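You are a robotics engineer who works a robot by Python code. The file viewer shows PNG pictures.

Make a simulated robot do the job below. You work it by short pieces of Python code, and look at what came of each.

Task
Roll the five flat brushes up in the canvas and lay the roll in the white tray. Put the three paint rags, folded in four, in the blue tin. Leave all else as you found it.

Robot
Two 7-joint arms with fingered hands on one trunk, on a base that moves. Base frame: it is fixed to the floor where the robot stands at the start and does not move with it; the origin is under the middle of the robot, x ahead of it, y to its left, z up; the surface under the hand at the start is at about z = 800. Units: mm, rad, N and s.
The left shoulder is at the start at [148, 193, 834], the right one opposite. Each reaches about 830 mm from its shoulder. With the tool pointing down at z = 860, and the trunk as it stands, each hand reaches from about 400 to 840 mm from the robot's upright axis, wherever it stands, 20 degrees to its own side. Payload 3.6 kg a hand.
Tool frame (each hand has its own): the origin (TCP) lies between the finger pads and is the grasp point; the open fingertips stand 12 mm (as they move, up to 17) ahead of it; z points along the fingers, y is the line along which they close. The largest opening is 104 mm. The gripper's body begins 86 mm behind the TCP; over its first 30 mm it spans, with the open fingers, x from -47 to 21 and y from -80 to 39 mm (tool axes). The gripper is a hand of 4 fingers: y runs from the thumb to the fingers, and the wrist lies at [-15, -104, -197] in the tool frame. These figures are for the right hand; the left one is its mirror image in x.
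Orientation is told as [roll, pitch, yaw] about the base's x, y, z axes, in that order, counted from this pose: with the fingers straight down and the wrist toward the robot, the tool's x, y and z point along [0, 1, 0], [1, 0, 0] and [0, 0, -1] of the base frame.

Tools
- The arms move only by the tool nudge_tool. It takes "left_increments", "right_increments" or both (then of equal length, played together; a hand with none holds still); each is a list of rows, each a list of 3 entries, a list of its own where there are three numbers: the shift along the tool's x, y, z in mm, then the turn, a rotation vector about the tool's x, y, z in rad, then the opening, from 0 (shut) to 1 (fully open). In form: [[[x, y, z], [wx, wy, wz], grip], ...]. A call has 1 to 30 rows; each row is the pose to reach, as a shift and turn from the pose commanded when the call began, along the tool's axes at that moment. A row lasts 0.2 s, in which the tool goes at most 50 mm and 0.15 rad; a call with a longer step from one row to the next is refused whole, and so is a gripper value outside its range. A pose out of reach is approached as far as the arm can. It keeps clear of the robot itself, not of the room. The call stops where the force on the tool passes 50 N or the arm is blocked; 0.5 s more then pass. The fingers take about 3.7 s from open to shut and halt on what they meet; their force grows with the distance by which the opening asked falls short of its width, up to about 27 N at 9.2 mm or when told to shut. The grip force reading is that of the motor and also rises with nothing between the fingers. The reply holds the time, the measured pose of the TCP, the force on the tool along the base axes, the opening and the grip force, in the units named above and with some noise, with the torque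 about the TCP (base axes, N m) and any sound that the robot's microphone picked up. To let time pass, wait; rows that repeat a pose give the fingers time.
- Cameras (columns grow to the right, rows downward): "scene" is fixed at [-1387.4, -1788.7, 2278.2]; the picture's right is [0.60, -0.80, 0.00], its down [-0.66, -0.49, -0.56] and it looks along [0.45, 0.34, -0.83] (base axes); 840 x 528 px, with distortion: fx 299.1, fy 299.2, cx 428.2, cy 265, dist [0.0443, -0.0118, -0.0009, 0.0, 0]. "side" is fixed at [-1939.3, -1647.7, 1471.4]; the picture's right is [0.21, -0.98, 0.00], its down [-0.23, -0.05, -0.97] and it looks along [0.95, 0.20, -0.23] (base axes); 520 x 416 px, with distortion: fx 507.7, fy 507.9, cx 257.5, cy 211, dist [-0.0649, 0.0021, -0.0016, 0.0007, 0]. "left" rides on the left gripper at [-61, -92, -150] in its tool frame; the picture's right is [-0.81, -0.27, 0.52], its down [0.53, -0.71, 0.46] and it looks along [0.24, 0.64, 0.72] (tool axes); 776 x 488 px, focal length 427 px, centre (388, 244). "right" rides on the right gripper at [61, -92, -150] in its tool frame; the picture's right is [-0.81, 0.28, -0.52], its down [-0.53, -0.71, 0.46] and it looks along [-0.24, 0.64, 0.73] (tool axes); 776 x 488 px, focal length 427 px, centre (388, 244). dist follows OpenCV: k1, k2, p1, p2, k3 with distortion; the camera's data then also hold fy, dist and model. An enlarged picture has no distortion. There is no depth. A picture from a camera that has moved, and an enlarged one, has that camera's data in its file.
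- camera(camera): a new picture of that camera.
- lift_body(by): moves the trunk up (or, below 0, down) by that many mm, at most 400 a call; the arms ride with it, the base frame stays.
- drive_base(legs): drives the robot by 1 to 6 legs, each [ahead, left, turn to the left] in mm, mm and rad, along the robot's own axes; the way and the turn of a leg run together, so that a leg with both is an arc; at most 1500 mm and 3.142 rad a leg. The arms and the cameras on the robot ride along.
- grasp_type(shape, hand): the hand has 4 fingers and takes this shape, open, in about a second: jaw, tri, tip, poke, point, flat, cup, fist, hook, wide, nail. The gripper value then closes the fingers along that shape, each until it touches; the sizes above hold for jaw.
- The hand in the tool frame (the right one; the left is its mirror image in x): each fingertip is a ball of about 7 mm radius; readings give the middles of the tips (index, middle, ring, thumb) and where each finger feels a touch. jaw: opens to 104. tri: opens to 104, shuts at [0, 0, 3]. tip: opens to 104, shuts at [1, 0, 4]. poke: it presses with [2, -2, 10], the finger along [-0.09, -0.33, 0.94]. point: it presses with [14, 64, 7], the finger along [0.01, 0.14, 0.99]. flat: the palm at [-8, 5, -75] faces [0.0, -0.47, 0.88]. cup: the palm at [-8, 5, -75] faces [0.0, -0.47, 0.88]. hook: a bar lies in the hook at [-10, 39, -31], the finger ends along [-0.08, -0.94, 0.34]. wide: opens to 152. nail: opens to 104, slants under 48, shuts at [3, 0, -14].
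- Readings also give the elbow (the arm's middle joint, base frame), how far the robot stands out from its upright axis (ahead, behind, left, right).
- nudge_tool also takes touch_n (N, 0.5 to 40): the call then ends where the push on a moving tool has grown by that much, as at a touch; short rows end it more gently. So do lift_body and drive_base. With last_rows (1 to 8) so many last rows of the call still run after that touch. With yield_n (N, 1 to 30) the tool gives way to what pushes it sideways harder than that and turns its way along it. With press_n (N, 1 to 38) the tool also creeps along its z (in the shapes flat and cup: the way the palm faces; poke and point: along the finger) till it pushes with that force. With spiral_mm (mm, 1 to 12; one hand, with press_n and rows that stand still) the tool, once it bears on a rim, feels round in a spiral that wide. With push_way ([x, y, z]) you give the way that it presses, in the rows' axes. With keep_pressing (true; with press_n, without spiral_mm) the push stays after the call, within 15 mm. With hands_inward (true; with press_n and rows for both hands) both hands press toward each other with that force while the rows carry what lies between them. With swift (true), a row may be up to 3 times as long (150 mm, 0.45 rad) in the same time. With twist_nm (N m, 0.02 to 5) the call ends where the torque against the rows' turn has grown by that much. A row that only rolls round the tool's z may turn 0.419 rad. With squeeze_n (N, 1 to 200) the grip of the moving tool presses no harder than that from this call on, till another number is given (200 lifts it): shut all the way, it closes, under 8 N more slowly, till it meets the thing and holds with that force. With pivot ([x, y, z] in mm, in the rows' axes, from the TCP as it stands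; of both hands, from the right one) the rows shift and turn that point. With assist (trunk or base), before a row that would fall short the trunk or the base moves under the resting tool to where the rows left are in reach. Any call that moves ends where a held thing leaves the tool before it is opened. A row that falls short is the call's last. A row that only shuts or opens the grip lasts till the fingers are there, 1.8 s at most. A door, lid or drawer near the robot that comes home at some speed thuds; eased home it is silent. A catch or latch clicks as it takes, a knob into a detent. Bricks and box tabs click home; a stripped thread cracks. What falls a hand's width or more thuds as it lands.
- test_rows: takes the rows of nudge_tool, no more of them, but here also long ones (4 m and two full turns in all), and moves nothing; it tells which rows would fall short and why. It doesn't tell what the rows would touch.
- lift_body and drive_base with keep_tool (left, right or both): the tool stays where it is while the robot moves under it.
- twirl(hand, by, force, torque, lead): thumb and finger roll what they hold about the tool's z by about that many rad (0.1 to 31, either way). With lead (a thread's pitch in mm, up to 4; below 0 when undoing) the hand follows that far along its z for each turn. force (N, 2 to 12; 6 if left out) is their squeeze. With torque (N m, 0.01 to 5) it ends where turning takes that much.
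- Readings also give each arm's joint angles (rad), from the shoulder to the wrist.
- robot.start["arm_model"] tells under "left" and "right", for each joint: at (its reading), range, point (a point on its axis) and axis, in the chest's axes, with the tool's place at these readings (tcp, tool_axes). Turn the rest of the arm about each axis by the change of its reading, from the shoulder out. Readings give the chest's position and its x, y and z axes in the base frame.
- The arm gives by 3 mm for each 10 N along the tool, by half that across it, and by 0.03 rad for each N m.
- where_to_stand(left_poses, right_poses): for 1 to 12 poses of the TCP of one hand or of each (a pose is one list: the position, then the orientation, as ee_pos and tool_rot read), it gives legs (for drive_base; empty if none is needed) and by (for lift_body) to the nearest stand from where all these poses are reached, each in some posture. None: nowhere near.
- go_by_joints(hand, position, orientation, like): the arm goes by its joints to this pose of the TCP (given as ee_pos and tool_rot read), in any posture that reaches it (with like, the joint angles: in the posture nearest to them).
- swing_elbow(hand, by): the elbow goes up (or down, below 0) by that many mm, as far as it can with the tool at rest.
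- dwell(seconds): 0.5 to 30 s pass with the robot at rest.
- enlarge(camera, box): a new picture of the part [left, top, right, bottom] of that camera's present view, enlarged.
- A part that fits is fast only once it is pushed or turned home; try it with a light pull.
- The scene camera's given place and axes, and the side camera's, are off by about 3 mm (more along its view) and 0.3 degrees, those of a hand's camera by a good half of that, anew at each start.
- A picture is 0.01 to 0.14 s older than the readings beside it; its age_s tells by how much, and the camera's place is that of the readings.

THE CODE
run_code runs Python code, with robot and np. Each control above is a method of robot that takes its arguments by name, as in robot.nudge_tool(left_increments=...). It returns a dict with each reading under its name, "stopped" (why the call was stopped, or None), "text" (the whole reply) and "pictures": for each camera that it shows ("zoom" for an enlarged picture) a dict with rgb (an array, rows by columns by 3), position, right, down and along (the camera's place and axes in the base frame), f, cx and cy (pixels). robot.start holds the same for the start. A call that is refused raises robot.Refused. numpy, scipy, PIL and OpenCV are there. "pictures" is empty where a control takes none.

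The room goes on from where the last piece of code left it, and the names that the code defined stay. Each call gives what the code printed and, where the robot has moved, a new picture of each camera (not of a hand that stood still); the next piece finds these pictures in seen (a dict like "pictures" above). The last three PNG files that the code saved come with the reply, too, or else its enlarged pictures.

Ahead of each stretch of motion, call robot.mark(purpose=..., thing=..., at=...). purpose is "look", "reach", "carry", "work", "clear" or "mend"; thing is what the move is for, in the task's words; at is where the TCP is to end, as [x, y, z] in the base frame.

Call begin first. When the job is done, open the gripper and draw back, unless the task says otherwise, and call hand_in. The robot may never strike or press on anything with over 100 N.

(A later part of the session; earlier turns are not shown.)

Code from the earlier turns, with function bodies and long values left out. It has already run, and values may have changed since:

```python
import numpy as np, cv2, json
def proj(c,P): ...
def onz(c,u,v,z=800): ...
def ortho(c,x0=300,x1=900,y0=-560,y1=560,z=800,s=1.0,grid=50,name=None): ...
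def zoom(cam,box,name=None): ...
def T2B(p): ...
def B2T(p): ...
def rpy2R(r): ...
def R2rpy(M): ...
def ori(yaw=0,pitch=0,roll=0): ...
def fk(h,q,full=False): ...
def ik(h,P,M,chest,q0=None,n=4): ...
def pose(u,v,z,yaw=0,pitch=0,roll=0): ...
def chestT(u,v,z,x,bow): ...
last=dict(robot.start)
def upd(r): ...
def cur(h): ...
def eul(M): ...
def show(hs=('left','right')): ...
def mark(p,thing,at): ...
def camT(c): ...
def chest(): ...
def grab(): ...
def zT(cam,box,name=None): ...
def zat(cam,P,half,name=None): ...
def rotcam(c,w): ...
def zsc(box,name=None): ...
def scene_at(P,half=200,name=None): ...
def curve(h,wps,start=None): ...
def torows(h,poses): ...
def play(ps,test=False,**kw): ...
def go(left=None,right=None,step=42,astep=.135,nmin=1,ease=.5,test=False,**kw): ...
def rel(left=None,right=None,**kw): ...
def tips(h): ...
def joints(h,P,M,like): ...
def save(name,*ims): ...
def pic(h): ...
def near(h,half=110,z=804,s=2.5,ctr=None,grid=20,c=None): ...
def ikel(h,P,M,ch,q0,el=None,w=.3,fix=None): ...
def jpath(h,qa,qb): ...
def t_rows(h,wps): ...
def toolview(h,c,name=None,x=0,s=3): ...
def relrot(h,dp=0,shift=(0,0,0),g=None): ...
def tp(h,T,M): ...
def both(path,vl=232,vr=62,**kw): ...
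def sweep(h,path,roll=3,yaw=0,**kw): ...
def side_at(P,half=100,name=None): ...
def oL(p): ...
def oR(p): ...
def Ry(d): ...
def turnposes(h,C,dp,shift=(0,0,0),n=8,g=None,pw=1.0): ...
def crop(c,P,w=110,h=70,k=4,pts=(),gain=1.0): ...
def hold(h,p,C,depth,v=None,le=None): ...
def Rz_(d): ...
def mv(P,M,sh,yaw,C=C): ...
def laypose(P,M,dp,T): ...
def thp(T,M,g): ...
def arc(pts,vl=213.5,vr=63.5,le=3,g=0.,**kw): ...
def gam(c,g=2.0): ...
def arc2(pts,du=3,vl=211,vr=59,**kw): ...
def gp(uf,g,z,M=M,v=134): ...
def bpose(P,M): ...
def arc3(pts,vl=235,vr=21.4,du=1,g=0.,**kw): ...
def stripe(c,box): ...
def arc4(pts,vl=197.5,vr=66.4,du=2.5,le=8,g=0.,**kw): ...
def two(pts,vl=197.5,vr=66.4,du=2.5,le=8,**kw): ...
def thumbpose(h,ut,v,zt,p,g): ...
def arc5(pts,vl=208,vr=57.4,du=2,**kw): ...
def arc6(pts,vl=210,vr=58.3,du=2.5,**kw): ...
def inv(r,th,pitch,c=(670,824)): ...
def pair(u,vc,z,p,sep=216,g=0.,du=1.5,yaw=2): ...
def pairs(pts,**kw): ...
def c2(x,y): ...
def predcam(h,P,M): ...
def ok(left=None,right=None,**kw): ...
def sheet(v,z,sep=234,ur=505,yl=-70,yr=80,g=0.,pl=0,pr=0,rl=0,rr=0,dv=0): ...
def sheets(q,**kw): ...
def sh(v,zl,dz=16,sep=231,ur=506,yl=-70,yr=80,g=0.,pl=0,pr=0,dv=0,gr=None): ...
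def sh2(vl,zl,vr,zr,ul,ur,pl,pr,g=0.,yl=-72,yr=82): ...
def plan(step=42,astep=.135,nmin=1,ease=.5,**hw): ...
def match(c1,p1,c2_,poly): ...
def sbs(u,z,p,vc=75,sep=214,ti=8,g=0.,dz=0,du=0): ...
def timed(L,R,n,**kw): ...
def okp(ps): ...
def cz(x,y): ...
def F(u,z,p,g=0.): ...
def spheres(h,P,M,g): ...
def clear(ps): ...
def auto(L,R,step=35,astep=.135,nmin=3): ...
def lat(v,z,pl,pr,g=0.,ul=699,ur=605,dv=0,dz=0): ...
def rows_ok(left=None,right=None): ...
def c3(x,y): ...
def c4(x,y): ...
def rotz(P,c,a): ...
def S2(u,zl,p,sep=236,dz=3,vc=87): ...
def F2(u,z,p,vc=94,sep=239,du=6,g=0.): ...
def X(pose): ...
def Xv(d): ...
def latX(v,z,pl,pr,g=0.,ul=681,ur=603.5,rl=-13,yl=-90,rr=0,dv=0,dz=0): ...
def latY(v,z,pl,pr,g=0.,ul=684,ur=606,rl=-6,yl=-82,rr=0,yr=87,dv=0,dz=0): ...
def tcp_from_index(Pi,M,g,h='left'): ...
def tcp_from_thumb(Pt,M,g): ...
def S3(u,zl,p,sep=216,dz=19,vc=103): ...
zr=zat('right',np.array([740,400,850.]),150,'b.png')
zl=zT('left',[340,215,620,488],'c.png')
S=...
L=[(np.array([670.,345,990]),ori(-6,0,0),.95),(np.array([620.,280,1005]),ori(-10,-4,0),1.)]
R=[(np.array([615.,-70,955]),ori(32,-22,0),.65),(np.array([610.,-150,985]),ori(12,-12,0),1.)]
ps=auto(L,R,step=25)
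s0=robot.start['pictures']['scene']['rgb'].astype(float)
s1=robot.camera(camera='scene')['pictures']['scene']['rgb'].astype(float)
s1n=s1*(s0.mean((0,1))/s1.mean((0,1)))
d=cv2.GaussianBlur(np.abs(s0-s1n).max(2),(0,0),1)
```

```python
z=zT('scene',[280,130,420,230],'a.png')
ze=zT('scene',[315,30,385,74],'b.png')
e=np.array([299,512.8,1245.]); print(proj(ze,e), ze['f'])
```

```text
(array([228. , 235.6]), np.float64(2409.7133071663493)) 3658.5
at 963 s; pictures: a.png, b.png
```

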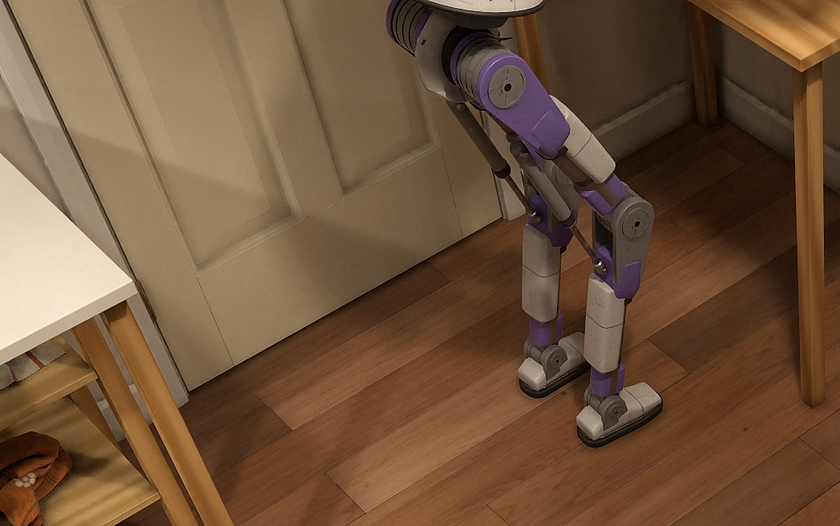

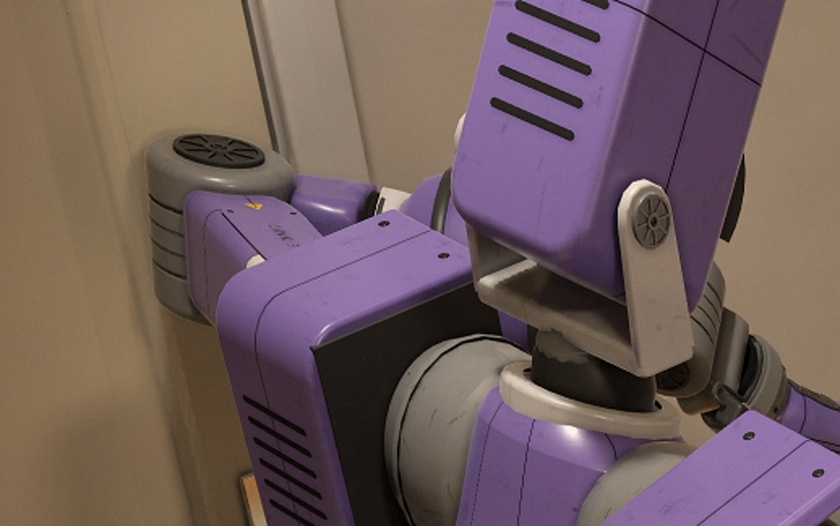

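```python
for p in [(192,390),(350,303),(500,218)]: print([onz(z,*p,h).round() for h in (0,8)])
print('elbow radius',(293-146)/2*2409.7/3658.5)
print(last['left_elbow'])
```

```text
[array([-386.,  577.,    0.]), array([-388.,  568.,    8.])]
[array([-10., 578.,   0.]), array([-13., 569.,   8.])]
[array([386., 584.,   0.]), array([381., 575.,   8.])]
elbow radius 48.41135711357113
[386.0, 451.0, 1245.0]
at 963 s; pictures: none, as the robot has not moved
```

Request:
hand_in()

```text
Handed in.
```

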